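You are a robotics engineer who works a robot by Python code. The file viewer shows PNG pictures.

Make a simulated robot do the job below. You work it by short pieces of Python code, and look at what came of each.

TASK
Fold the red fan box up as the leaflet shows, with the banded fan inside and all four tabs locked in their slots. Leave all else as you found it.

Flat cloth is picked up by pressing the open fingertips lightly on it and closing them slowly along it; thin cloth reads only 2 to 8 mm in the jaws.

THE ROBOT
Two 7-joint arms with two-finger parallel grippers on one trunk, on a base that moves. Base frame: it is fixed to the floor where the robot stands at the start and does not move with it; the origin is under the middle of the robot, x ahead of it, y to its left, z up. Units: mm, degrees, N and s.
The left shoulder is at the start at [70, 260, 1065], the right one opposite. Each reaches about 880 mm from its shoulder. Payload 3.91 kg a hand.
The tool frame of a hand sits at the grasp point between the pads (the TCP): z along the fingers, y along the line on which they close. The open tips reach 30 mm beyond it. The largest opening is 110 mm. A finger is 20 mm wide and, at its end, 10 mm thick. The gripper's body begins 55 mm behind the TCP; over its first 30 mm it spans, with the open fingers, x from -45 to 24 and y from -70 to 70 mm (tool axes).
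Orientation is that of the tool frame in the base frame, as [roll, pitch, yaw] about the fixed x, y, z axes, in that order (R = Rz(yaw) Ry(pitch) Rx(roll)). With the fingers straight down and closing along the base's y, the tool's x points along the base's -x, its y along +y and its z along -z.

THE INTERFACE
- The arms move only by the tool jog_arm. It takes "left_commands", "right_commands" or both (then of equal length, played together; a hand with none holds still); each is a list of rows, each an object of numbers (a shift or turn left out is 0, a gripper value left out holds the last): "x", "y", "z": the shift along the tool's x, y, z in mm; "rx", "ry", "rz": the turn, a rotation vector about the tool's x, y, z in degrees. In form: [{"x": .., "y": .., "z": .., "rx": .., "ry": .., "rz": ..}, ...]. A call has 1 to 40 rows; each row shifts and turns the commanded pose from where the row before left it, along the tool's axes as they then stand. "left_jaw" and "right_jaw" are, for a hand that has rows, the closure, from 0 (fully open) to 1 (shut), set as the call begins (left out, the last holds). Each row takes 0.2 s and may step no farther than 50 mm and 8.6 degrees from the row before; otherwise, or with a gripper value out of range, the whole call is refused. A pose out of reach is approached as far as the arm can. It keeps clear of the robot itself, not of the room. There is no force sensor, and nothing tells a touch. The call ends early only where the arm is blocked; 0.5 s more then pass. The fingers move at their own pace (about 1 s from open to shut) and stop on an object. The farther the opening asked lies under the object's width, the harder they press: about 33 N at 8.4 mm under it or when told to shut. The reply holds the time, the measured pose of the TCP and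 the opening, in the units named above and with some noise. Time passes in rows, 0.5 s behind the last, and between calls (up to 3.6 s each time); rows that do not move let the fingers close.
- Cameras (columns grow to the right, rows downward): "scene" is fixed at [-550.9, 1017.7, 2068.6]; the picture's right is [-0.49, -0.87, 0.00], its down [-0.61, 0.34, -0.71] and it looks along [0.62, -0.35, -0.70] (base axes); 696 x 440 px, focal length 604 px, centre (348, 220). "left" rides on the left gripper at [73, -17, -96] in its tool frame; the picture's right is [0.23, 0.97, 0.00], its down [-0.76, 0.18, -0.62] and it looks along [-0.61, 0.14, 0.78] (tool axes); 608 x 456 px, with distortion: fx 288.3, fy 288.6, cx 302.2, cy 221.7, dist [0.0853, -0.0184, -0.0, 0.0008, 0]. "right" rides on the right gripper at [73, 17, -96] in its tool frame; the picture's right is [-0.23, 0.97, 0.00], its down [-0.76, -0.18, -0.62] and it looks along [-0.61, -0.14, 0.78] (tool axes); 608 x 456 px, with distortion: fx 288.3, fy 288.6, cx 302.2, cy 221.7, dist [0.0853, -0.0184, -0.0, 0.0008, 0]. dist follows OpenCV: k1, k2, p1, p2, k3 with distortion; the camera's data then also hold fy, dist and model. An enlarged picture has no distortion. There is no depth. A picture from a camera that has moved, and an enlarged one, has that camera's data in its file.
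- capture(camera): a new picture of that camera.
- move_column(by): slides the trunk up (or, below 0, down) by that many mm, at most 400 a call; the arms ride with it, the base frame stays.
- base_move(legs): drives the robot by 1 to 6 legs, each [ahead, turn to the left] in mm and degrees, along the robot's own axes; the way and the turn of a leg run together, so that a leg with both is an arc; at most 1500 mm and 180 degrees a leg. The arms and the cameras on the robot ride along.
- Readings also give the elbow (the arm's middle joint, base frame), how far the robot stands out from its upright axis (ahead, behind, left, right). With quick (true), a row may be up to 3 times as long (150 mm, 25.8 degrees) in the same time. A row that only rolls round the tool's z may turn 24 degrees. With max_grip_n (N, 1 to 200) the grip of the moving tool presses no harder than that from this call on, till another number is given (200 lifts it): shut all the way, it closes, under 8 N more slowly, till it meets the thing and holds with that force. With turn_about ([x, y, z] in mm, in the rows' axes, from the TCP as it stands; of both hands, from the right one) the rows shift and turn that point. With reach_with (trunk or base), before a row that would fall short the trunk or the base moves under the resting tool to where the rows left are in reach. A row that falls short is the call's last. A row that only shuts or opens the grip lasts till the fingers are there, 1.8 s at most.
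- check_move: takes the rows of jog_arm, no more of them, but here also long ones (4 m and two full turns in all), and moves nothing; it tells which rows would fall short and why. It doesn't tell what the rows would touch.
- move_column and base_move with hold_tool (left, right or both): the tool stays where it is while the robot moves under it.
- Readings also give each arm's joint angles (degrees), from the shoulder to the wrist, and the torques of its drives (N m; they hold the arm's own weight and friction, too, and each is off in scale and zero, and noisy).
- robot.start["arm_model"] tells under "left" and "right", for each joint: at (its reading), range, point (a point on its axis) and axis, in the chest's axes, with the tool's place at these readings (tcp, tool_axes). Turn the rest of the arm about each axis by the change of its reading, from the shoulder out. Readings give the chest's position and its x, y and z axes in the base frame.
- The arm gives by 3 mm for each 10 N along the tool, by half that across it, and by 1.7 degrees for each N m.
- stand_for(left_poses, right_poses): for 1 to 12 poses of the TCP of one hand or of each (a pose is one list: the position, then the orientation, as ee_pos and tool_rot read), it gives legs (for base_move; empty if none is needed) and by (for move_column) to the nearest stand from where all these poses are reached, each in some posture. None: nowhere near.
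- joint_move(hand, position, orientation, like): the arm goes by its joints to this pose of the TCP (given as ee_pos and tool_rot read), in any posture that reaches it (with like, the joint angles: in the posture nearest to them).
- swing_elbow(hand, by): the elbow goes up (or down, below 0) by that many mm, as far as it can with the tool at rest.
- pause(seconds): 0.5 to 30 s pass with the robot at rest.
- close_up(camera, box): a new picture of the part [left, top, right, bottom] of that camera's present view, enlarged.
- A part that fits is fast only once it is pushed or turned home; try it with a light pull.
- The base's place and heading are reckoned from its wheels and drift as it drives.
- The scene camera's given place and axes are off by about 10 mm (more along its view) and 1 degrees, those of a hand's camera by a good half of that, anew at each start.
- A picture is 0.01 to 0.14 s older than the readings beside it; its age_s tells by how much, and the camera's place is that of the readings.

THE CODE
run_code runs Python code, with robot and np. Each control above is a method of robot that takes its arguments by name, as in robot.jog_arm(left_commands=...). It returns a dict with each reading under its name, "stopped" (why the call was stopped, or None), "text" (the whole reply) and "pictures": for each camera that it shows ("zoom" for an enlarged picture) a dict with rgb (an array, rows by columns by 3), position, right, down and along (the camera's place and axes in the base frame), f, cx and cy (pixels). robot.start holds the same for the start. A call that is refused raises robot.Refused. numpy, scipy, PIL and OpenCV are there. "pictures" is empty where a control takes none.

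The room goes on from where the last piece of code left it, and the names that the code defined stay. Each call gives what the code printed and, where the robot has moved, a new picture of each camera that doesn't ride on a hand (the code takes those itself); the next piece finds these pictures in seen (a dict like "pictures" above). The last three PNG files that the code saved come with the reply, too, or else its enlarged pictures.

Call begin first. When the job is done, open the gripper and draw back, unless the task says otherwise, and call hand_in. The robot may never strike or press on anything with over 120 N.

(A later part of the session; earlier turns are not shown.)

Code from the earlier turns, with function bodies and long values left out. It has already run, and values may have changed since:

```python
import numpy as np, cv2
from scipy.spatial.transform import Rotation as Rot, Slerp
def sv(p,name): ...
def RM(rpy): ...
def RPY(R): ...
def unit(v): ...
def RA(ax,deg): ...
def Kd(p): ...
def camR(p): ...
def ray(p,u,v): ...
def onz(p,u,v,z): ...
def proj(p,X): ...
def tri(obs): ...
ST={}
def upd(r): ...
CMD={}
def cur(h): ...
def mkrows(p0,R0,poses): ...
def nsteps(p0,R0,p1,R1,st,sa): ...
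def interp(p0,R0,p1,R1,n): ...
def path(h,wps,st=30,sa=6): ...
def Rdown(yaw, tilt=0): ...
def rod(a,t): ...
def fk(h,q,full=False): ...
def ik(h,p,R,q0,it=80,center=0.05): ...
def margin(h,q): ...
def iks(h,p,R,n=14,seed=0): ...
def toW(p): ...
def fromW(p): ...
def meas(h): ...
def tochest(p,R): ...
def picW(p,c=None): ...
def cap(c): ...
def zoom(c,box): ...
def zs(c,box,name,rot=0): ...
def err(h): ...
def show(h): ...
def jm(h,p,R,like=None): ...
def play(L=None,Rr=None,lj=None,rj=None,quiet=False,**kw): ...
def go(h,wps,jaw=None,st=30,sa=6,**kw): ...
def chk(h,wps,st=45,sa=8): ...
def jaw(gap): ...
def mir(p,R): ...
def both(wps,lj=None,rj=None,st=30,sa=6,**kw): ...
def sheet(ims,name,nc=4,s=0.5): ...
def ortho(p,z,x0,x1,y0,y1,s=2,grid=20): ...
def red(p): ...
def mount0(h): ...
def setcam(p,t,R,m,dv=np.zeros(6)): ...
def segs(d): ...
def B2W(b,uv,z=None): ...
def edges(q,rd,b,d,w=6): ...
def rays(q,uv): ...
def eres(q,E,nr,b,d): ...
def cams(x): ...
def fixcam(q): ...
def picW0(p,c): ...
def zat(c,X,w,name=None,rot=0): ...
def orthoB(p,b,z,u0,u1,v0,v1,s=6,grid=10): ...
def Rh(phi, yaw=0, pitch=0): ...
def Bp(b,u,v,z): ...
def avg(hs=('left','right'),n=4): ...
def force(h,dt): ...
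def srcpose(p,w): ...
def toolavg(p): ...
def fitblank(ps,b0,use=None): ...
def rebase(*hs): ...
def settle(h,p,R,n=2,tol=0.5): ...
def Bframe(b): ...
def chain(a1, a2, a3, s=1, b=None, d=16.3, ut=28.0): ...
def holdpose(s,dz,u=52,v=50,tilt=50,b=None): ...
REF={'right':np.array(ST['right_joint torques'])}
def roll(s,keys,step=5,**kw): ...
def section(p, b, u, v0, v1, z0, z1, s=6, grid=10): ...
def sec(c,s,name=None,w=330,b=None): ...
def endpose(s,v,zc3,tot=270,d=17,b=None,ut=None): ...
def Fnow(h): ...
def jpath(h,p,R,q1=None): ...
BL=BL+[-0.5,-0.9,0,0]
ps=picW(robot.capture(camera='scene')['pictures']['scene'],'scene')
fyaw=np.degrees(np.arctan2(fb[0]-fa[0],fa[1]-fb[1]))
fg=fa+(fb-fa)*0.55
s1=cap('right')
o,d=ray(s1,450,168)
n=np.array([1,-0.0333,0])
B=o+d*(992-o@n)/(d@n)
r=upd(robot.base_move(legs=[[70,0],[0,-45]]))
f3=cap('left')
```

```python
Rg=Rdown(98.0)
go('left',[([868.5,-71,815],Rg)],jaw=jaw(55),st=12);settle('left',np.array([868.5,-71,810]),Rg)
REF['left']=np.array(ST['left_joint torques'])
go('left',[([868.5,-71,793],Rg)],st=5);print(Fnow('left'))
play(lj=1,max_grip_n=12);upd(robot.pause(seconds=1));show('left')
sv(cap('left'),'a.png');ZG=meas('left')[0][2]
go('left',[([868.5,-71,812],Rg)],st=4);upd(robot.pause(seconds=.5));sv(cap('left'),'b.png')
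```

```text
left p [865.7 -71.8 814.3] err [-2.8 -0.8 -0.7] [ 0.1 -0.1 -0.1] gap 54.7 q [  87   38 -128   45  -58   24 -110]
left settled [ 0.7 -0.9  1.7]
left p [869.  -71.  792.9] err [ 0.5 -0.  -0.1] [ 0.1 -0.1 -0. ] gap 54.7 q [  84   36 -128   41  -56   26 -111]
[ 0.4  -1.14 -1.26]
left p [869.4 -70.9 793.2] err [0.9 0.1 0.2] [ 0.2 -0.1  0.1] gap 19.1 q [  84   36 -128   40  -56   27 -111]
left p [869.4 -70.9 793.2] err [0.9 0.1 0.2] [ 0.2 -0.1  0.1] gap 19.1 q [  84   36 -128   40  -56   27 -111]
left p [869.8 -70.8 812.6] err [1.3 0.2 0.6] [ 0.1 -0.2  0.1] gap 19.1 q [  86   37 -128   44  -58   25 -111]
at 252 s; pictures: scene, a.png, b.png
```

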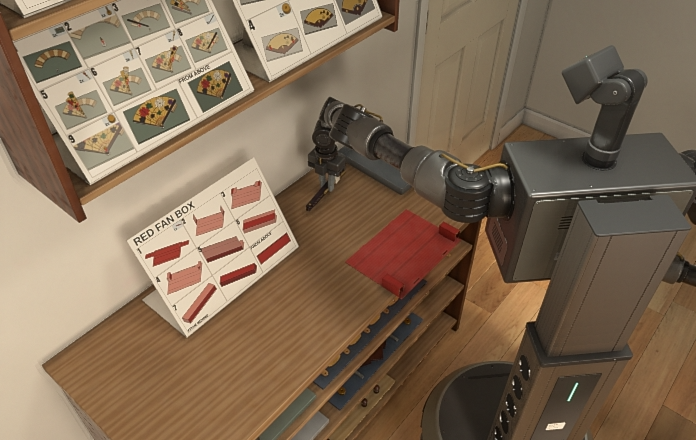

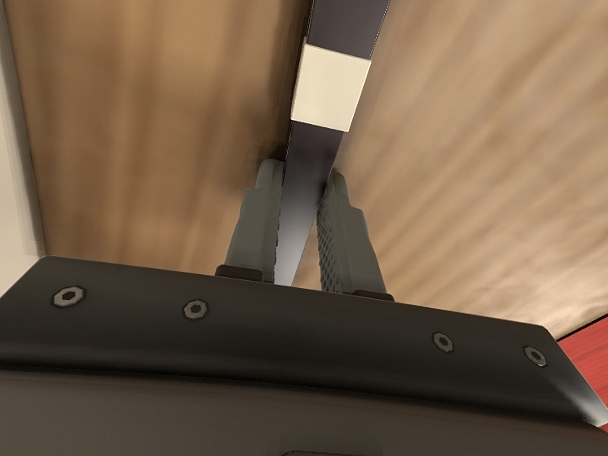

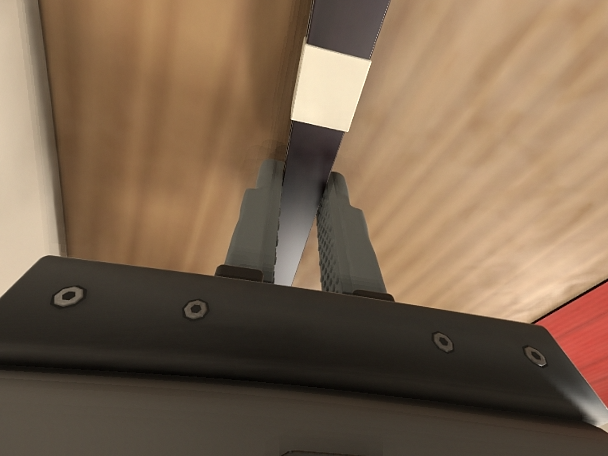

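```python
go('left',[([860,-71,870],Rg),([640,-120,890],Rdown(80))],st=18,sa=3)
r=upd(robot.base_move(legs=[[0,46.3],[-70,0]]));CMD.clear();print(ST['robot x, y, heading'],ST['chest position']);show('left');show('right');rebase('left','right')
upd(robot.move_column(by=40));rebase('left','right');show('left');show('right')
sv(cap('left'),'a.png')
```

```text
left p [ 640.1 -119.7  890.1] err [0.1 0.3 0.1] [-0.3  0.1  0.3] gap 19.1 q [  98   46 -116  109  -69   -1  -81]
[-64.5, 86.7, 23.6] [-63.7, 85.3, 1208.6]
left p [479.3 338.2 887.1] err [0. 0. 0.] [0. 0. 0.] gap 19.1 q [  98   45 -116  109  -70   -1  -81]
right p [ 359.1 -255.4  929.8] err [0. 0. 0.] [0. 0. 0.] gap 59.6 q [-22  35 -51 143  60  -9 -99]
left p [475.5 336.9 928.7] err [0. 0. 0.] [0. 0. 0.] gap 19.1 q [  98   45 -116  109  -69   -1  -81]
right p [ 355.9 -255.7  971.3] err [0. 0. 0.] [0. 0. 0.] gap 59.6 q [-22  35 -51 142  60  -9 -99]
at 260 s; pictures: scene, a.png
```

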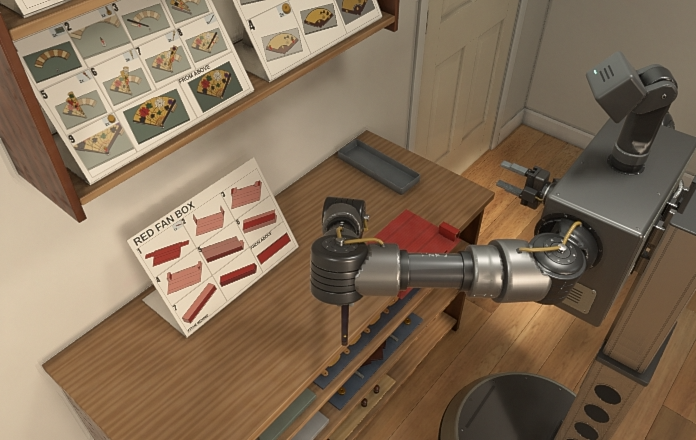

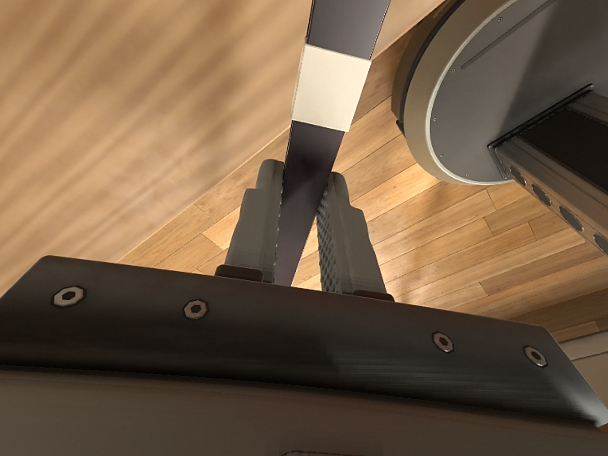

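```python
go('left',[([540,200,910],Rdown(100)),([520,-60,900],Rdown(87.5))],st=18,sa=3)
go('right',[([330,-150,880],mir([0,0,0],Rh(255))[1])],jaw=0,max_grip_n=200);upd(robot.pause(seconds=.5))
p1=cap('left');p2=cap('right');sv(p1,'a.png');sv(p2,'b.png')
sv(np.vstack([orthoB(p,BL,761.5,-20,220,-170,170,s=2,grid=20) for p in (p1,p2)]),'c.png')
```

```text
left p [519.6 -60.3 899.8] err [-0.4 -0.3 -0.2] [-0.3 -0.1  0. ] gap 19.1 q [  92  -14 -114   66  -68   11 -101]
right p [ 330.1 -150.8  879.6] err [ 0.1 -0.8 -0.4] [-0.1 -0.   0.1] gap 109.7 q [ -19   20  -64  121   65    6 -173]
at 269 s; pictures: scene, a.png, b.png, c.png
```

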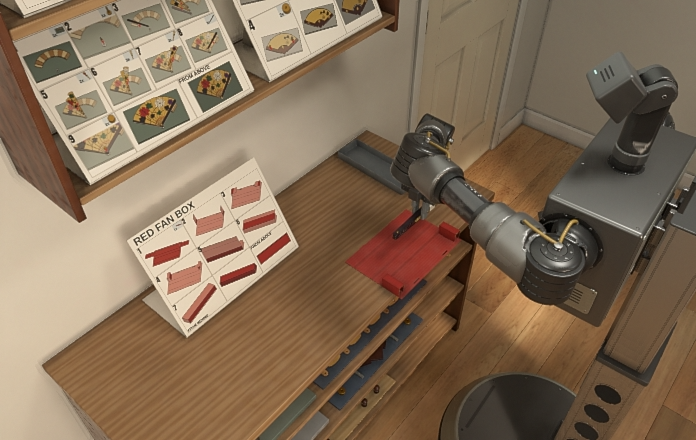

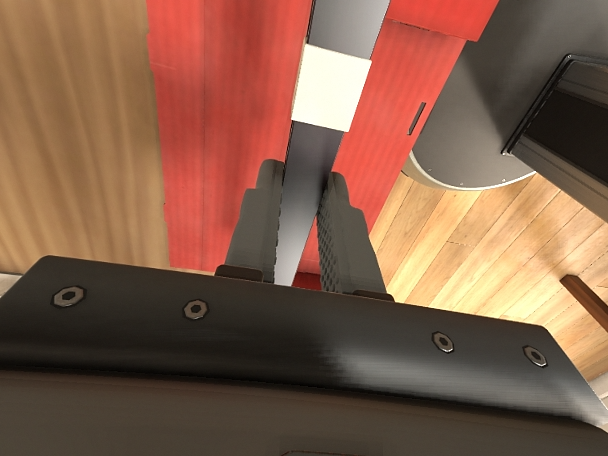

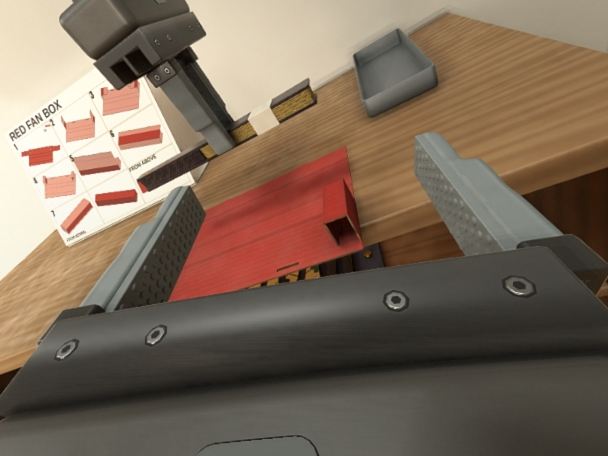

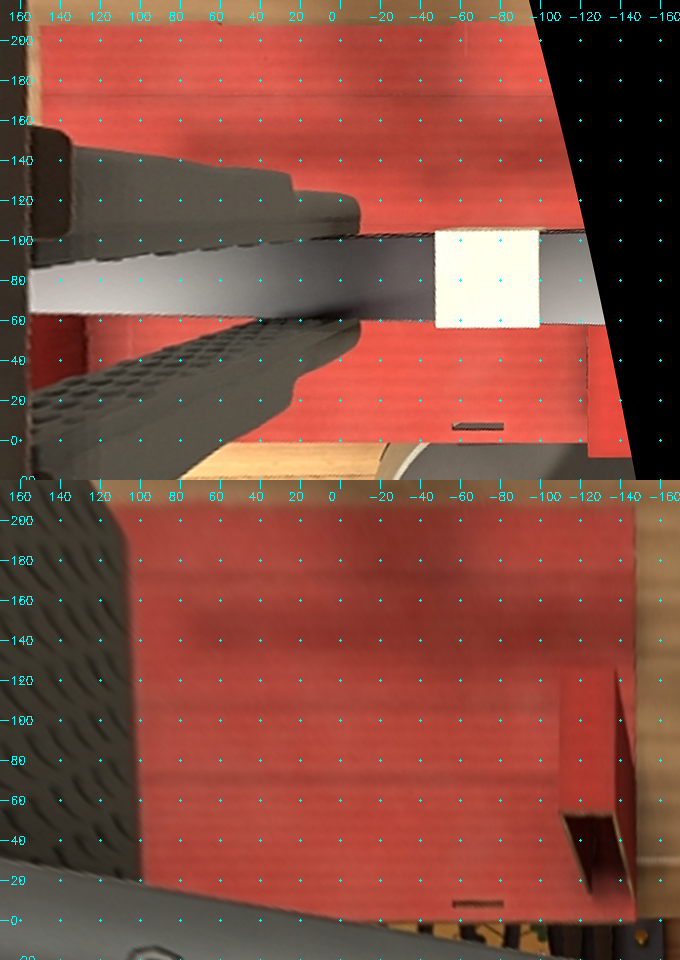

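```python
Rg=Rdown(90+BL[2])
go('left',[(Bp(BL,47,-10.7,860),Rg),(Bp(BL,47,-10.7,838),Rg)],st=12,sa=3);upd(robot.pause(seconds=.5))
zat('right',Bp(BL,45,-80,790),260,'a.png')
go('left',[(Bp(BL,47,-10.7,806),Rg)],st=6);settle('left',Bp(BL,47,-10.7,802),Rg)
REF['left']=np.array(ST['left_joint torques'])
for z in (798,796.5,795.5,794.5,793.5):
    go('left',[(Bp(BL,47,-10.7,z),Rg)],st=2,quiet=True);F=Fnow('left');print(z,meas('left')[0].round(1),F.round(1))
    if F[2]>2.5:break
zat('right',Bp(BL,45,-80,770),260,'b.png')
```

```text
left p [470.7 -14.2 838.4] err [-0.3  1.   0.4] [0.1 0.3 0.2] gap 19.1 q [  85   -7 -115   81  -65   -1  -95]
left p [471.6 -15.2 805.8] err [ 0.6  0.1 -0.2] [0.2 0.2 0.1] gap 19.1 q [  82   -8 -118   77  -63   -2  -97]
left settled [-1.4  0.8 -0.5]
798 [471.9 -15.2 798.1] [-0.6  0.9  0.5]
796.5 [472.5 -15.7 797.1] [-0.3  0.7  0.1]
795.5 [472.4 -15.6 797.2] [ 0.3 -0.2 -2. ]
794.5 [471.5 -15.9 795. ] [-0.1  0.5 -1.5]
793.5 [471.7 -16.  794.8] [-0.5  1.3  3.8]
at 278 s; pictures: scene, a.png, b.png
```

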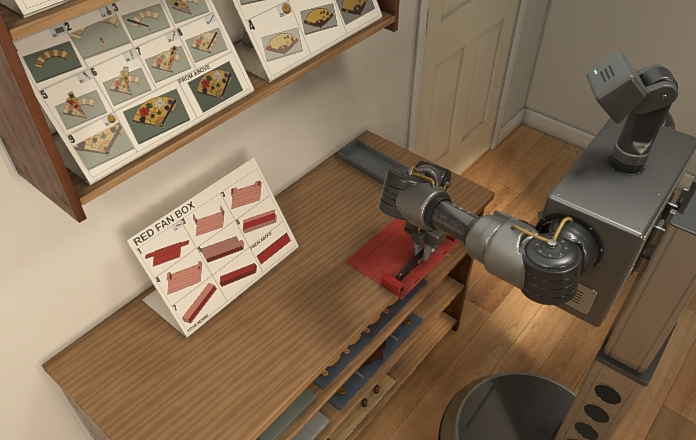

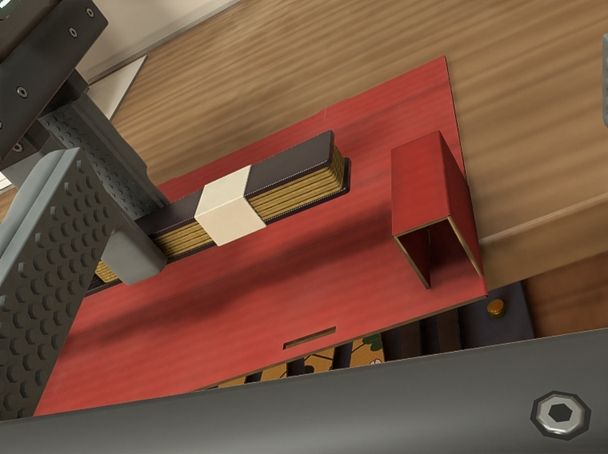

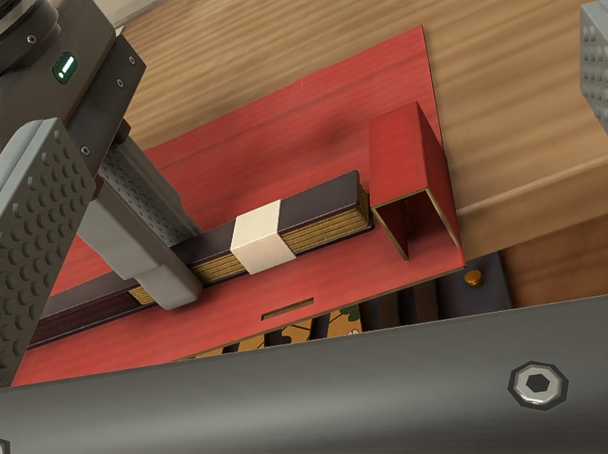

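```python
go('left',[(Bp(BL,47,-10.7,795),Rg)],quiet=True)
play(lj=jaw(40));upd(robot.pause(seconds=.7))
go('left',[(Bp(BL,47,-10.7,850),Rg)],st=10)
go('left',[([540,60,930],Rdown(135,-10)),([580,70,940],Rdown(175,-12))],jaw=0,max_grip_n=200);upd(robot.pause(seconds=.5))
p1=cap('left');sv(p1,'a.png');b=fitblank([p1],BL,use=[0,1,2,8,9,15])
sv(np.hstack([orthoB(p1,b,z,-20,220,-170,170,s=2,grid=20) for z in(761.5,777)]),'b.png')
```

```text
left p [471.7 -16.2 795.4] err [ 0.7 -0.9  0.4] [ 0.2 -0.5  0.3] gap 40.3 q [  81   -8 -118   75  -62   -3  -98]
left p [471.4 -15.8 851.5] err [ 0.4 -0.6  1.5] [ 0.2 -0.5  0.3] gap 40.3 q [  86   -6 -114   83  -66   -1  -93]
left p [579.7  69.6 941.3] err [-0.3 -0.4  1.3] [ 0.1 -0.2  0.3] gap 110.1 q [  92    7 -106   84  -71   -7  -19]
fit [423.    -0.77  -2.6  761.5 ] rms 0.35 37
at 286 s; pictures: scene, a.png, b.png
```

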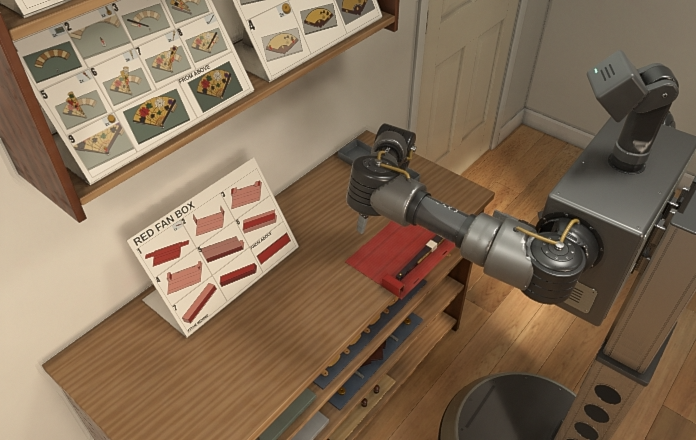

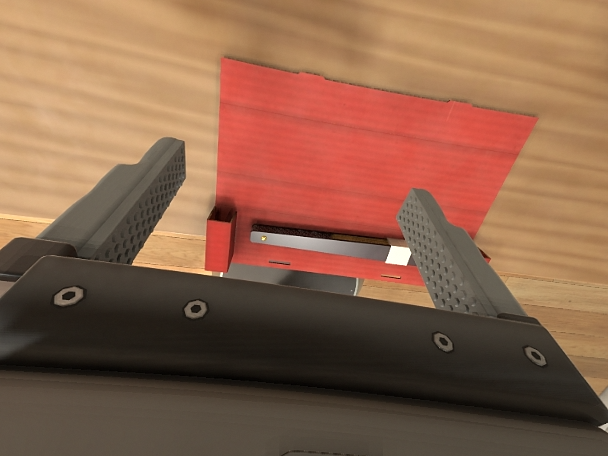

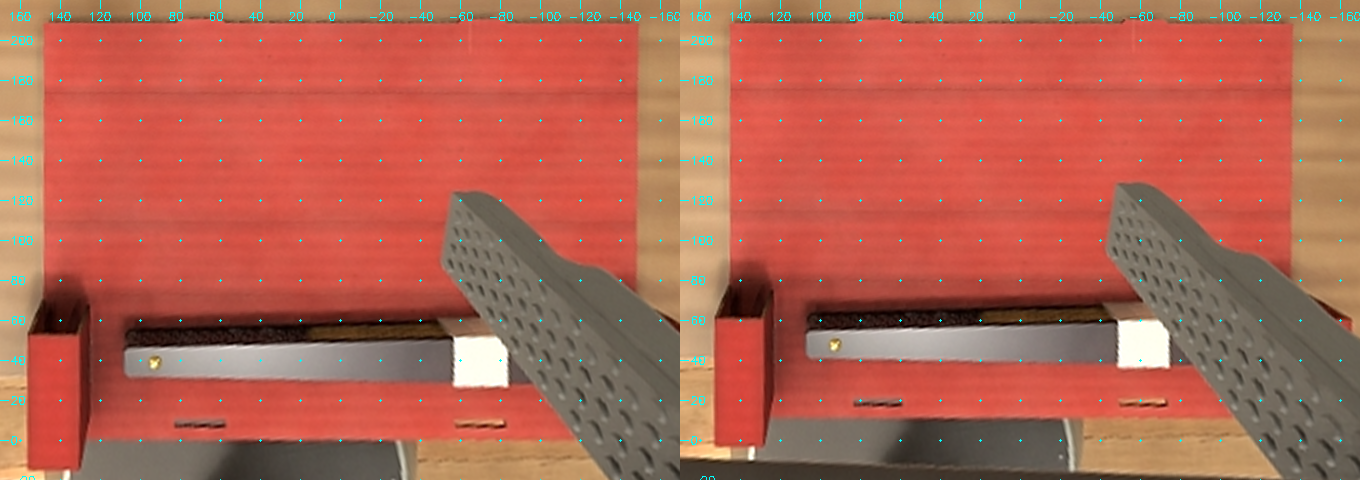

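```python
BL=b.copy()
BA=BL+[45,0,0,95]
def body(a1,a2,a3,b=None,d=20.,vt=129.,sg=-1):
    b=BA if b is None else b
    A=np.radians(np.cumsum([a1,a2,a3]));Ls=np.array([36.5,64.2,d])
    u=72.4+Ls@np.cos(A);z=b[3]-1+Ls@np.sin(A)
    X=sg*np.array([np.cos(A[2]),0,np.sin(A[2])]);Z=np.array([0,-1.,0])
    return Bp(b,u,vt+30,z),Bframe(b)@np.c_[X,np.cross(Z,X),Z]
for sg in(-1,1):
  for k in((0,0,0),(90,10,5),(35,115,5),(65,55,117),(91,65,60)):
    o=iks('left',*tochest(*body(*k,sg=sg)),n=6)
    print(sg,k,[(a[0].round().astype(int).tolist(),round(a[1]),(a[2]+[0,0,1248]).round().tolist()) for a in o[:2]])
```

```text
-1 (0, 0, 0) []
-1 (90, 10, 5) [([60, 45, -91, 83, -2, 55, 43], 56, [322.0, 505.0, 1105.0]), ([47, 40, -57, 80, -43, 51, 20], 41, [304.0, 484.0, 1051.0])]
-1 (35, 115, 5) [([55, 44, -92, 81, 0, 56, -12], 55, [310.0, 499.0, 1077.0]), ([42, 39, -59, 77, -43, 52, -38], 41, [288.0, 480.0, 1028.0])]
-1 (65, 55, 117) [([48, 41, -71, 77, -29, 55, -110], 55, [304.0, 486.0, 1052.0]), ([57, 43, -94, 79, 2, 57, -91], 53, [320.0, 494.0, 1084.0])]
-1 (91, 65, 60) [([51, 46, -91, 86, -3, 53, -77], 56, [291.0, 512.0, 1070.0]), ([38, 43, -60, 83, -38, 50, -97], 46, [264.0, 497.0, 1024.0])]
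1 (0, 0, 0) []
1 (90, 10, 5) [([63, 45, -96, 83, 4, 55, -133], 39, [326.0, 505.0, 1112.0])]
1 (35, 115, 5) [([38, 36, -47, 73, -58, 48, 134], 26, [285.0, 463.0, 1010.0]), ([68, 37, -130, 76, 48, 51, -164], 8, [355.0, 471.0, 1113.0])]
1 (65, 55, 117) [([56, 43, -90, 79, -3, 57, 86], 57, [317.0, 494.0, 1079.0]), ([43, 37, -55, 73, -50, 52, 57], 34, [300.0, 468.0, 1029.0])]
1 (91, 65, 60) [([43, 45, -74, 85, -22, 52, 92], 59, [274.0, 508.0, 1045.0]), ([62, 44, -116, 84, 26, 52, 118], 31, [322.0, 502.0, 1100.0])]
at 286 s; pictures: none, as the robot has not moved
```

```python
upd(robot.move_column(by=-70));rebase('left','right');print(ST['chest position'])
BA=BL+[28,0,0,110]
for k in((0,0,0),(90,10,5),(35,115,5),(65,55,117),(91,65,60)):
    o=iks('left',*tochest(*body(*k)),n=6)
    print(k,[(a[0].round().astype(int).tolist(),round(a[1]),(a[2]+[0,0,1178]).round().tolist()) for a in o[:2]])
def lip(b,ut=27,v=0,dz=0,phi=0):
    return Bp(b,ut-30,v,b[3]-1+dz),Bframe(b)@mir([0,0,0],Rh(phi))[1]
pp,Rp=body(0,0,0,vt=200)
go('left',[([560,200,950],Rdown(230,0))])
chk('left',[([600,230,930],Rdown(300,30)),(pp+[0,0,20],Rp),body(0,0,0)])
chk('right',[([340,-150,830],mir([0,0,0],Rh(120))[1]),lip(BL,-30,dz=30),lip(BL,-30),lip(BL),lip(BA)])
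```

```text
[-67.9, 84.1, 1183.2]
(0, 0, 0) [([65, 17, -88, 26, -28, 84, 127], 24, [406.0, 344.0, 1023.0]), ([59, 1, 98, 9, -37, -107, 6], 7, [391.0, 299.0, 979.0])]
(90, 10, 5) [([65, 51, -85, 97, -6, 47, 49], 47, [306.0, 537.0, 1069.0]), ([46, 45, -47, 95, -43, 44, 33], 41, [289.0, 510.0, 995.0])]
(35, 115, 5) [([58, 51, -86, 97, -6, 48, -8], 47, [291.0, 537.0, 1042.0]), ([39, 45, -48, 95, -43, 44, -24], 41, [265.0, 511.0, 971.0])]
(65, 55, 117) [([61, 50, -87, 95, -5, 49, -88], 49, [302.0, 532.0, 1049.0]), ([45, 46, -55, 93, -37, 46, -102], 47, [281.0, 513.0, 990.0])]
(91, 65, 60) [([34, 47, -46, 100, -41, 42, -85], 43, [240.0, 522.0, 963.0]), ([41, 51, -62, 101, -26, 44, -80], 43, [251.0, 538.0, 994.0])]
left p [559.8 198.2 949.9] err [-0.2 -1.8 -0.1] [-0.1 -0.2 -0.1] gap 110.1 q [ 108   22 -115   92  -71   16   29]
24 every row is in reach
39 every row is in reach
at 290 s; pictures: scene
```

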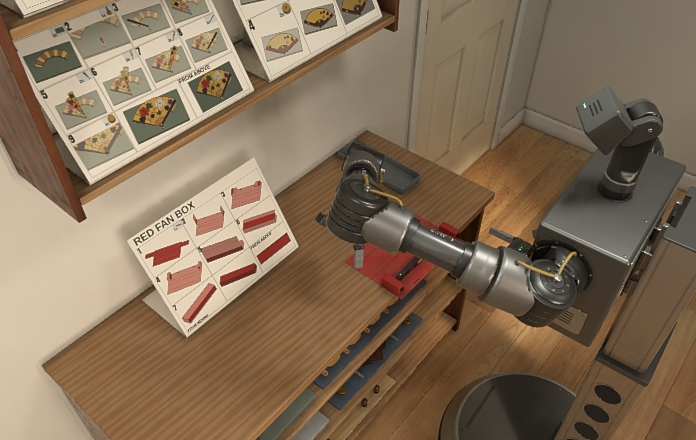

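```python
go('left',[([600,230,930],Rdown(300,30)),(pp+[0,0,20],Rp)],jaw=jaw(50))
go('right',[([340,-150,830],mir([0,0,0],Rh(120))[1]),lip(BL,-30,dz=30),lip(BL,-30)],jaw=jaw(30))
settle('right',*lip(BL,-8))
go('right',[lip(BL,20)],st=8);settle('right',*lip(BL,26,dz=0.3))
sv(np.rot90(cap('right')['rgb'],1),'a.png');sv(np.rot90(cap('left')['rgb'],-1),'b.png')
```

```text
left p [655.3 220.8 890.7] err [1.  0.6 0.2] [-0.2  0.1 -0.2] gap 50.5 q [ 68  18 -95  14 -28  98 128]
right p [362.4   2.2 760.9] err [-0.7  0.2  0.4] [ 0.1 -0.   0.2] gap 29.9 q [-17  -7 -57  92  58  16  82]
right settled [-0.6 -0.6 -0.2]
right p [415.4  -1.5 758.8] err [ 2.4 -1.2 -1.7] [-0.  -0.   0.3] gap 29.9 q [-10  -7 -55  88  58  11  85]
right settled [-0.4  0.7  0.6]
at 310 s; pictures: scene, a.png, b.png
```

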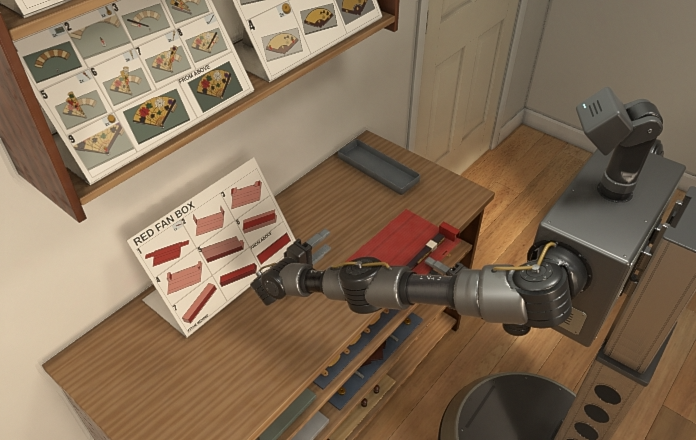

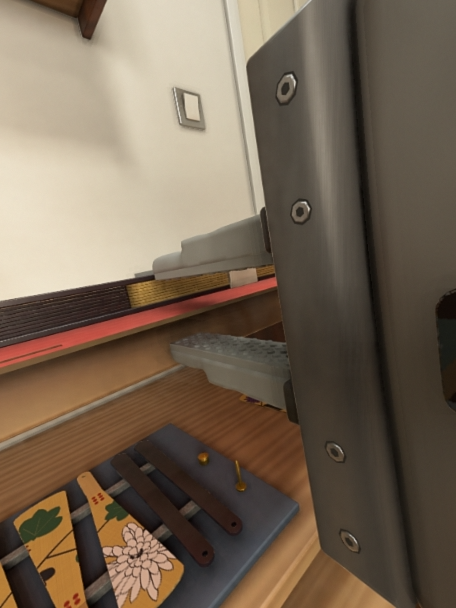

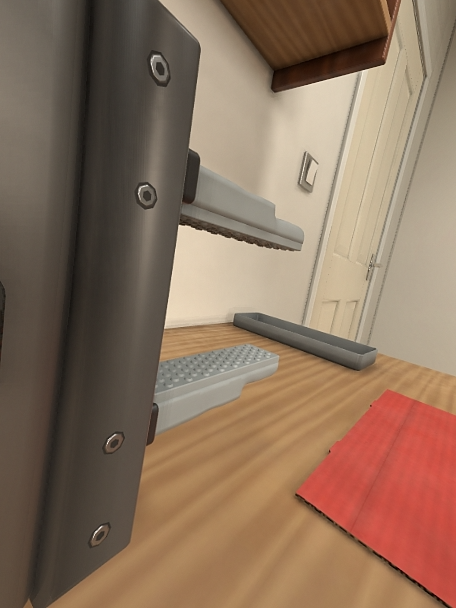

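```python
play(rj=1);upd(robot.pause(seconds=1));show('right')
go('right',[lip(BL+[0,0,0,12],26,dz=0.3)],st=2.5);upd(robot.pause(seconds=.5))
sv(np.rot90(cap('right')['rgb'],1),'a.png');sv(np.rot90(cap('left')['rgb'],-1),'b.png')
```

```text
right p [418.7   0.1 761.5] err [ 0.1 -0.   0.1] [-0.1  0.   0.6] gap 1.5 q [ -8  -7 -57  88  59  10  85]
right p [418.7   0.1 761.5] err [ 0.1 -0.   0.1] [-0.1  0.   0.6] gap 1.4 q [ -8  -7 -57  88  59  10  85]
right p [419.1  -0.3 772.4] err [ 0.1  0.3 -0.4] [-0.5 -0.1  0.5] gap 1.4 q [ -8  -6 -58  90  60   8  84]
at 314 s; pictures: scene, a.png, b.png
```

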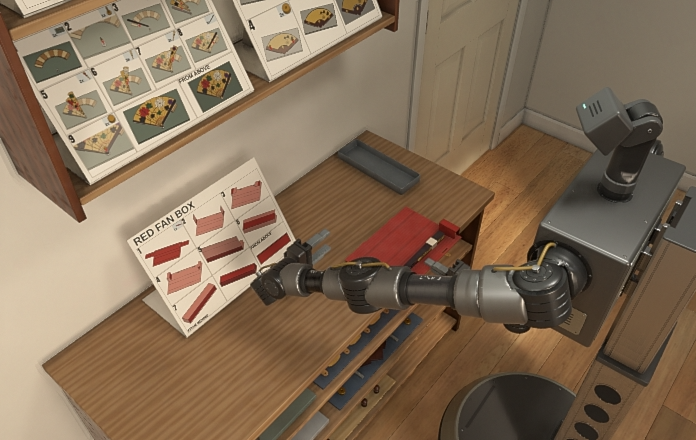

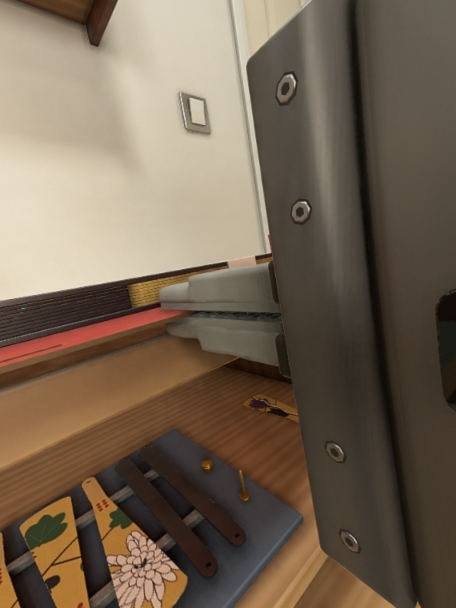

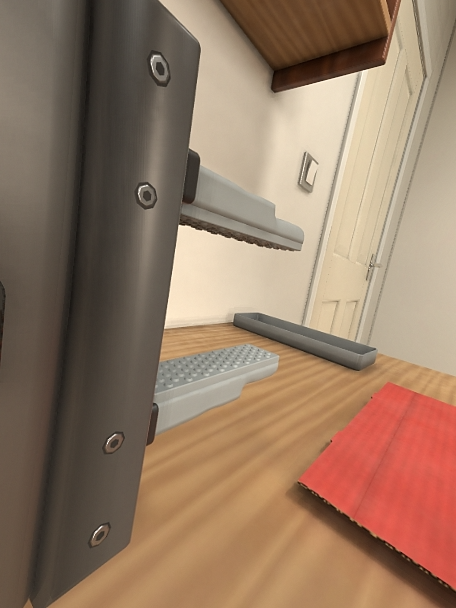

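```python
def smooth(h,p1,R1,n):
    p0,R0=cur(h);rv=Rot.from_matrix(R0.T@R1).as_rotvec()
    return [(p0+(p1-p0)*f,R0@Rot.from_rotvec(rv*f).as_matrix()) for f in (1-np.cos(np.pi*np.arange(1,n+1)/n))/2]
play(Rr=smooth('right',*lip(BA,26,dz=0.3),20));upd(robot.pause(seconds=.7))
def side(p,b,v,u0,u1,z0,z1,s=4,grid=10):
    # rectify onto the plane v=const seen from the left (+v): up is z, left is +u
    Rb=Bframe(b);A=np.array([[0,0,1],[1,0,0],[0,1,0.]])@Rb.T;q=dict(p)
    q['position']=A@(p['position']-np.array([b[0],b[1],b[3]-1]))
    for k in('right','down','along'):q[k]=A@p[k]
    return ortho(q,v,z0,z1,u0,u1,s,grid)
p1=cap('left');sv(np.rot90(p1['rgb'],-1),'a.png');sv(side(p1,BA,147.4,60,230,-40,50),'b.png');sv(np.rot90(cap('right')['rgb'],1),'c.png')
```

```text
right p [448.2   0.3 870.4] err [ 1.2  0.9 -0.4] [-0.2  0.2  0.5] gap 1.4 q [ -3  -7 -61 107  63  -4  67]
at 319 s; pictures: scene, a.png, b.png, c.png
```

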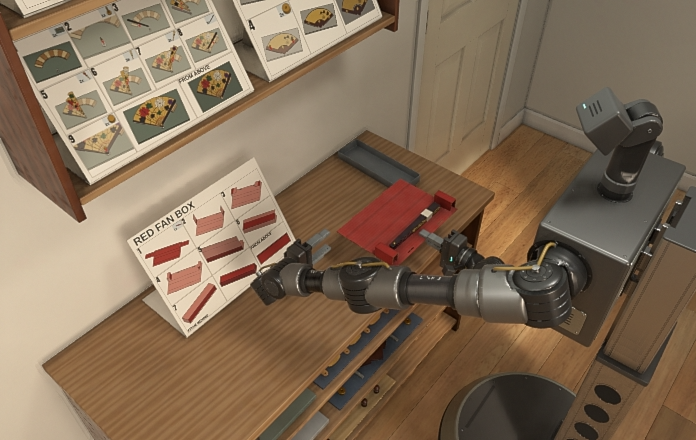

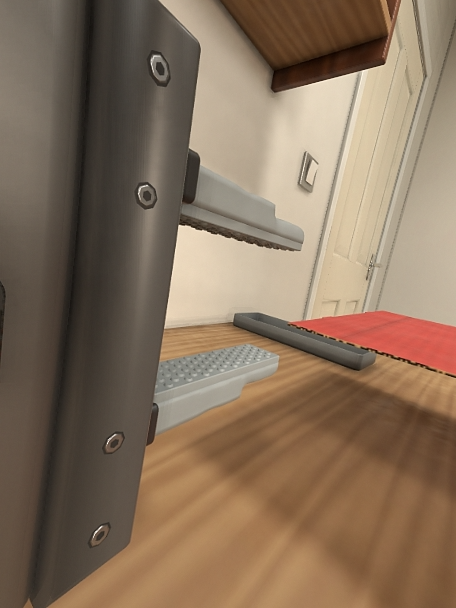

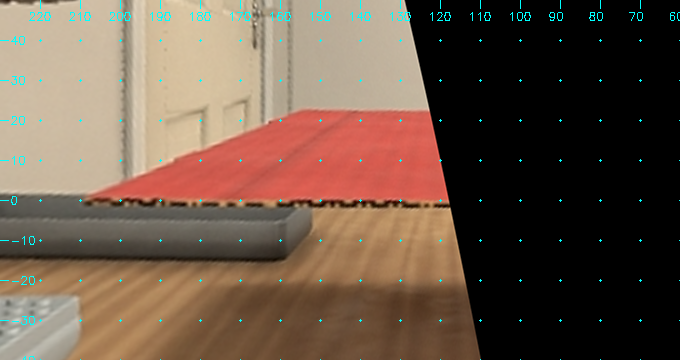

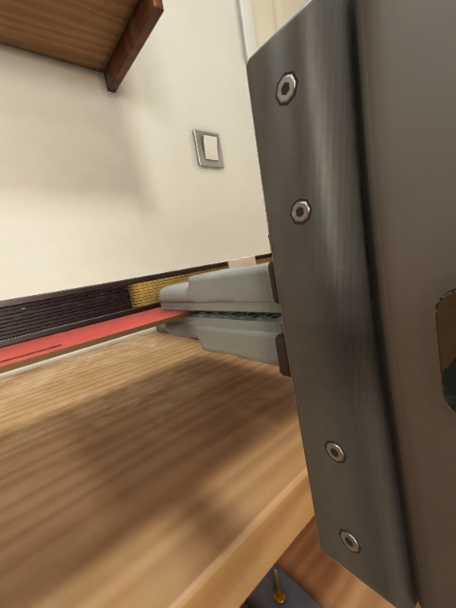

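```python
BA=BA+[1.2,0,0,-0.3];VT=124
go('left',[body(0,0,0,vt=170)],st=10);settle('left',*body(0,0,0,vt=160))
go('left',[body(0,0,0,vt=VT+4)],st=8,jaw=jaw(30));settle('left',*body(0,0,0,vt=VT))
play(lj=1);upd(robot.pause(seconds=1));show('left')
for h in('left','right'):REF[h]=np.array(ST[h+'_joint torques'])
def rollB(keys,step=3):
    P=[]
    for k0,k1 in zip(keys[:-1],keys[1:]):
        k0,k1=np.array(k0,float),np.array(k1,float)
        n=max(1,int(np.ceil(max(np.abs(k1-k0).max(),abs((k1-k0).sum()))/step)))
        P+=[body(*(k0+(k1-k0)*i/n),vt=VT) for i in range(1,n+1)]
    return P
play(rollB([(0,0,0),(3,10,2),(35,18,5)]));upd(robot.pause(seconds=.5));show('right')
for h in('left','right'):print(h,(np.array(ST[h+'_joint torques'])-REF[h]).round(2))
p1=cap('left');sv(side(p1,BA,147.4,0,200,-20,130),'b.png');sv(np.rot90(cap('right')['rgb'],1),'c.png')
```

```text
left p [654.3 190.7 869.3] err [ 0.2  0.4 -0.9] [-0.2  0.1 -0.2] gap 50.5 q [ 66  17 -92  17 -23  93 132]
left settled [0.2 1.2 1.2]
left p [651.1 148.  870.4] err [-1.2 -0.3  0.2] [-0.  -0.3 -0. ] gap 30.6 q [ 66  17 -88  26 -32  84 124]
left settled [ 0.6  1.  -0.3]
left p [653.  145.5 869.5] err [ 0.3  0.2 -0.4] [-0.4 -0.3  0.1] gap 0.9 q [ 66  17 -88  25 -31  84 125]
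left p [653.  145.5 869.5] err [ 0.3  0.2 -0.4] [-0.4 -0.3  0.1] gap 0.9 q [ 66  17 -88  25 -31  84 125]
left p [610.1 144.9 960.2] err [-0.4 -1.3  0.8] [ 0.2 -0.6  0.1] gap 0.9 q [ 65  37 -78  69 -22  60  85]
right p [447.7   0.1 870.8] err [0.7 0.7 0. ] [-0.  -0.6  0.4] gap 1.5 q [ -3  -7 -61 107  63  -4  68]
left [-2.7   0.61  4.47  2.57  0.73  0.22  0.02]
right [-1.26  0.29 -0.26 -0.92 -0.19 -1.01 -0.14]
at 330 s; pictures: scene, b.png, c.png
```

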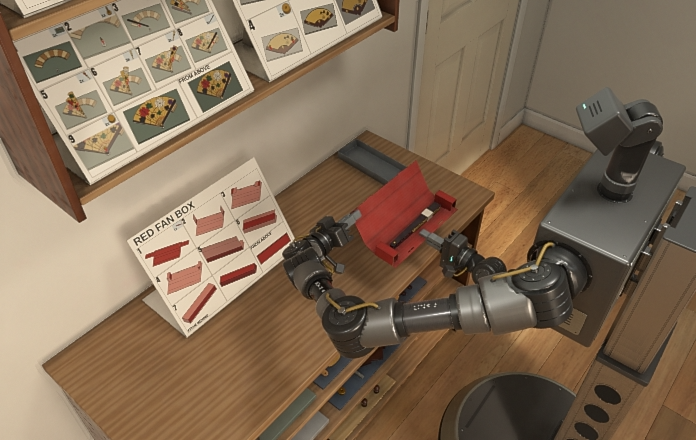

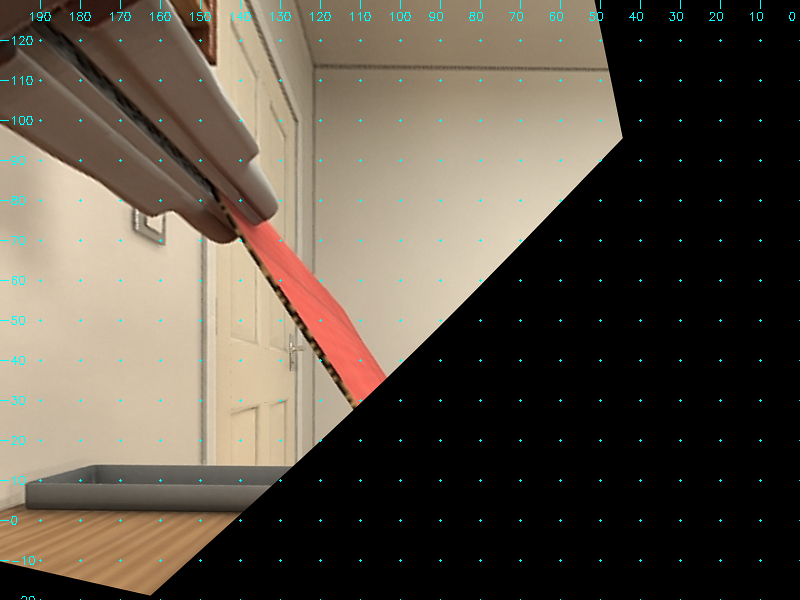

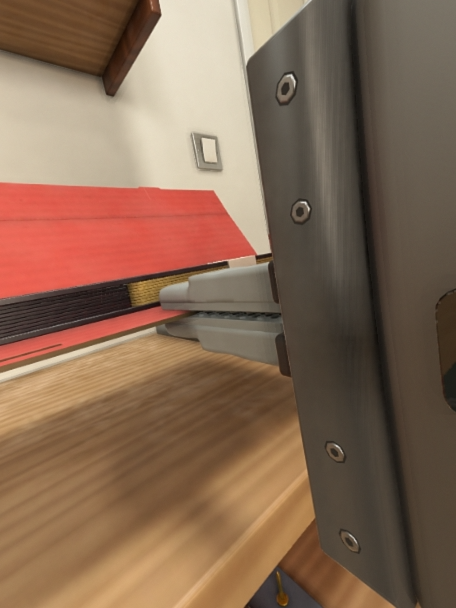

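```python
play(rollB([(35,18,5),(90,18,5)]));upd(robot.pause(seconds=.5));show('right')
for h in('left','right'):print(h,(np.array(ST[h+'_joint torques'])-REF[h]).round(2))
p1=cap('left');sv(side(p1,BA,147.4,-20,160,-20,150),'b.png');sv(np.rot90(cap('right')['rgb'],1),'c.png');zs('scene',[340,140,500,290],'a.png')
```

```text
left p [503.5 150.7 988. ] err [-0.3 -0.3  1.8] [ 0.1 -0.2  0.5] gap 0.9 q [ 65  53 -86 100  -5  45  41]
right p [447.2   0.5 872.1] err [0.2 1.1 1.3] [-0.1 -0.5  0.8] gap 1.5 q [ -3  -7 -61 107  63  -4  68]
left [-6.96  1.65  4.69  2.69  1.02  0.38  0.01]
right [-0.23  0.41  1.   -1.22  0.52 -0.74 -0.1 ]
at 335 s; pictures: scene, b.png, c.png, a.png
```

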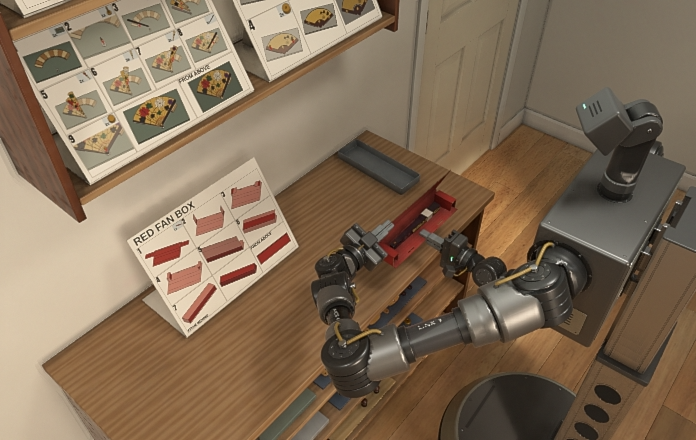

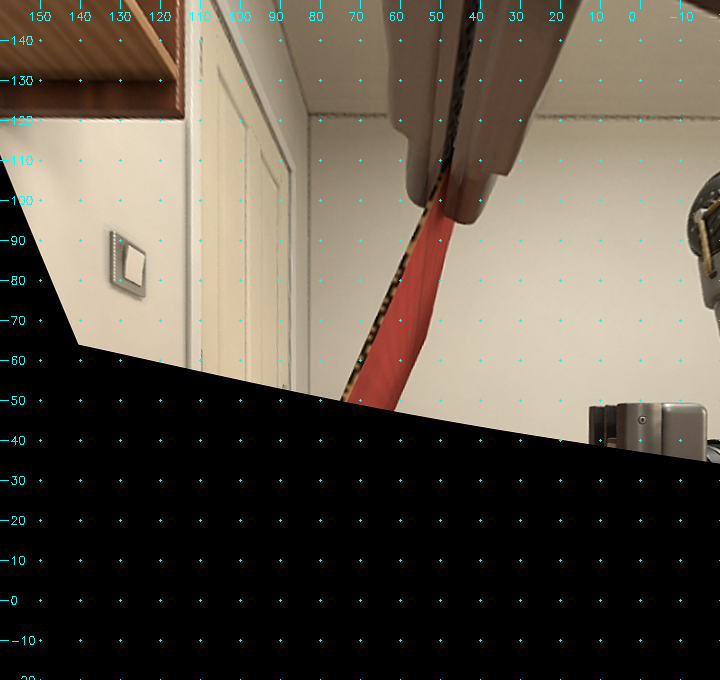

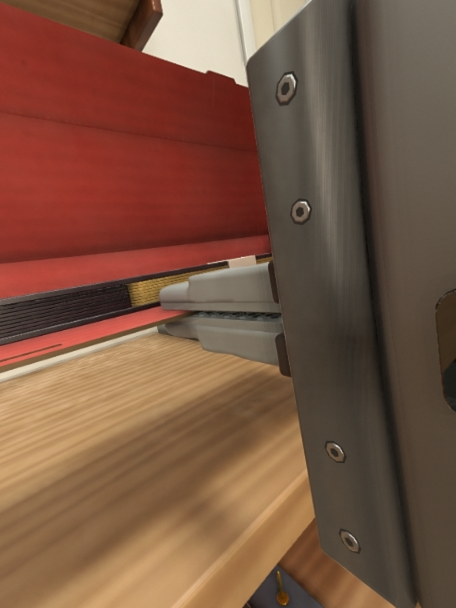

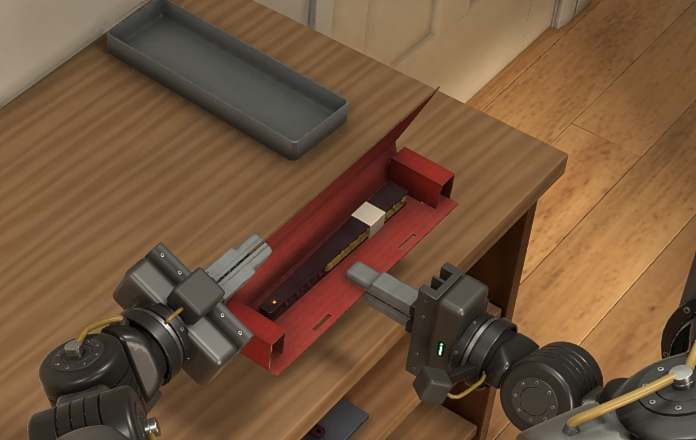

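```python
play(rollB([(90,18,5),(80,55,5),(42,114,6)]));upd(robot.pause(seconds=.5));show('right')
for h in('left','right'):print(h,(np.array(ST[h+'_joint torques'])-REF[h]).round(2))
p1=cap('left');sv(side(p1,BA,147.4,-20,160,-20,120),'b.png');sv(np.rot90(cap('right')['rgb'],1),'c.png')
```

```text
left p [477.7 150.8 928.1] err [-3.3 -1.2  1.2] [-0.7 -0.1 -0.6] gap 0.9 q [ 63  52 -96  98   3  47 -12]
right p [449.3  -1.  869.9] err [ 2.4 -0.4 -0.9] [-0.5  0.6 -0.4] gap 1.5 q [ -3  -8 -60 107  64  -4  67]
left [-8.47  2.56  3.58  0.38  0.69 -1.66 -0.06]
right [ 0.19 -1.35 -2.93  1.25 -1.64  0.67  0.11]
at 342 s; pictures: scene, b.png, c.png
```

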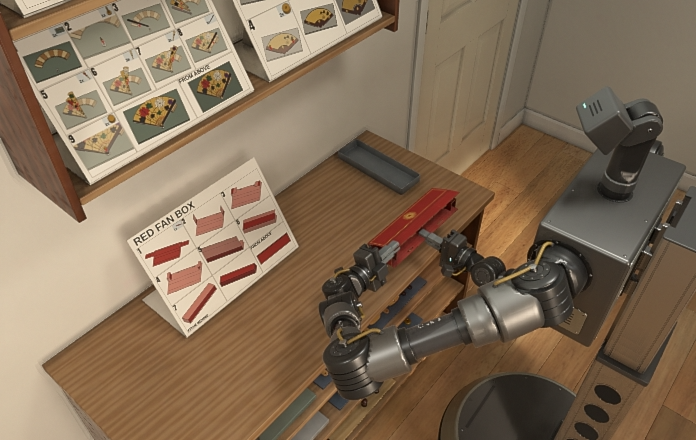

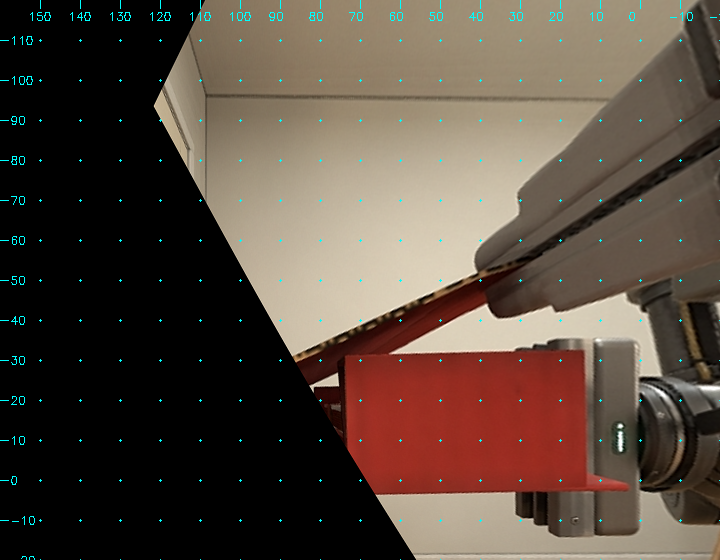

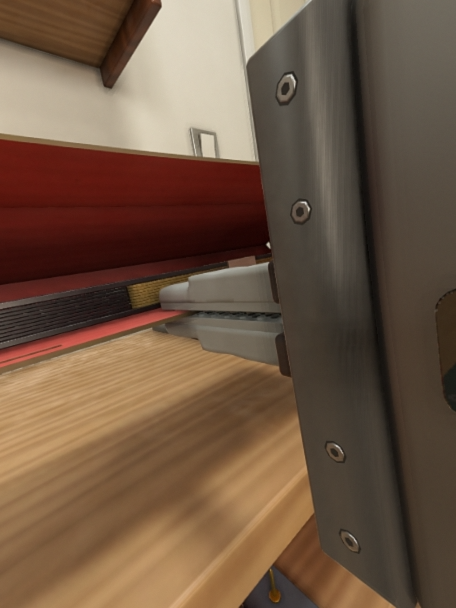

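```python
play(rollB([(42,114,6),(62,75,40),(66,58,116)]));upd(robot.pause(seconds=.5));show('right')
for h in('left','right'):print(h,(np.array(ST[h+'_joint torques'])-REF[h]).round(2))
p1=cap('left');sv(side(p1,BA,147.4,-20,160,-20,120),'b.png');sv(np.rot90(cap('right')['rgb'],1),'c.png')
```

```text
left p [498.1 150.3 939.1] err [-2.3 -0.9 -0.3] [ 0.5 -0.   0.3] gap 0.9 q [  72   50 -107   96   13   46  -83]
right p [447.7   0.4 871.9] err [0.7 1.  1.1] [ 0.3 -0.5  0.7] gap 1.5 q [ -3  -7 -61 107  63  -4  68]
left [-5.14  1.22  5.34  2.4   1.79  0.   -0.16]
right [-2.15  1.63  0.61 -1.94  0.72 -1.28 -0.24]
at 351 s; pictures: scene, b.png, c.png
```

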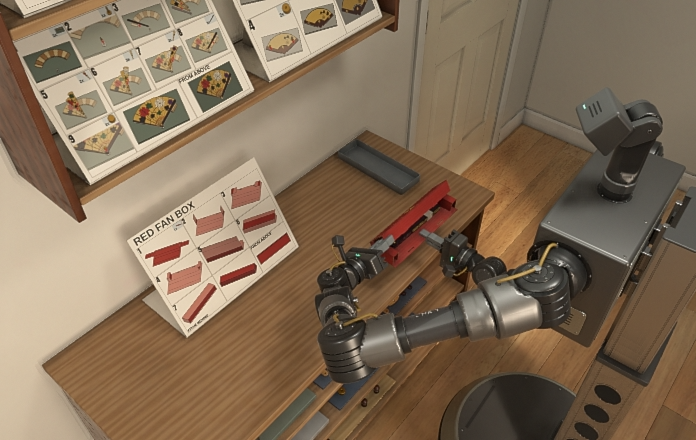

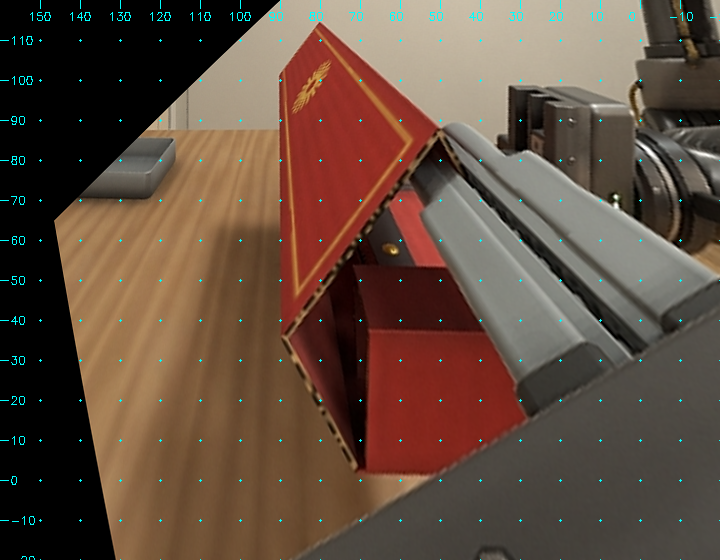

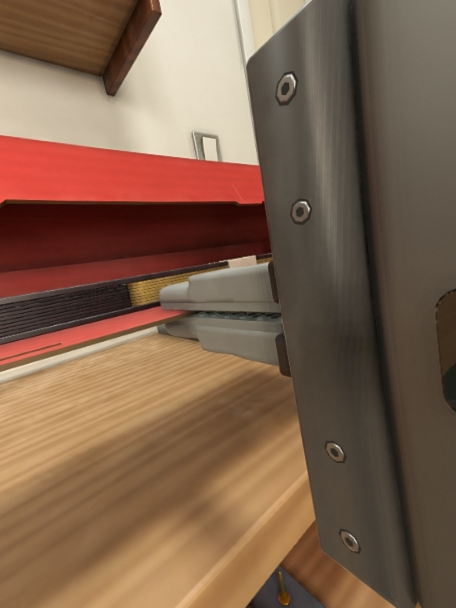

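```python
play(rollB([(66,58,116),(75,58,90),(95,50,72)]));upd(robot.pause(seconds=.5));show('right')
p1=cap('left');sv(side(p1,BA,147.4,-20,160,-20,120),'a.png')
play(rollB([(95,50,72),(62,72,72)]))
play(lj=jaw(12));upd(robot.pause(seconds=.5));play(lj=jaw(22));upd(robot.pause(seconds=1))
p1=cap('left');sv(side(p1,BA,147.4,-20,160,-20,120),'b.png');sv(np.rot90(cap('right')['rgb'],1),'c.png')
```

```text
left p [458.9 152.2 931.7] err [-0.9 -0.9  0.4] [ 0.2 -0.4  0.8] gap 1.0 q [  68   54 -107  103   11   43  -65]
right p [447.    0.8 871.6] err [-0.   1.4  0.8] [ 0.1 -0.6  1. ] gap 1.5 q [ -3  -7 -61 107  63  -4  68]
left p [485.6 152.3 941.7] err [-0.5  0.4  1.9] [-0.4 -0.2  0. ] gap 0.9 q [  68   51 -103   99    9   46  -52]
left p [484.9 152.  941.2] err [-1.2  0.2  1.4] [-0.4 -0.2  0. ] gap 11.7 q [  68   51 -103   99    9   46  -52]
left p [483.7 152.5 941.4] err [-2.4  0.7  1.6] [-0.4 -0.2  0. ] gap 21.6 q [  68   51 -103   99    9   46  -52]
at 361 s; pictures: scene, a.png, b.png, c.png
```

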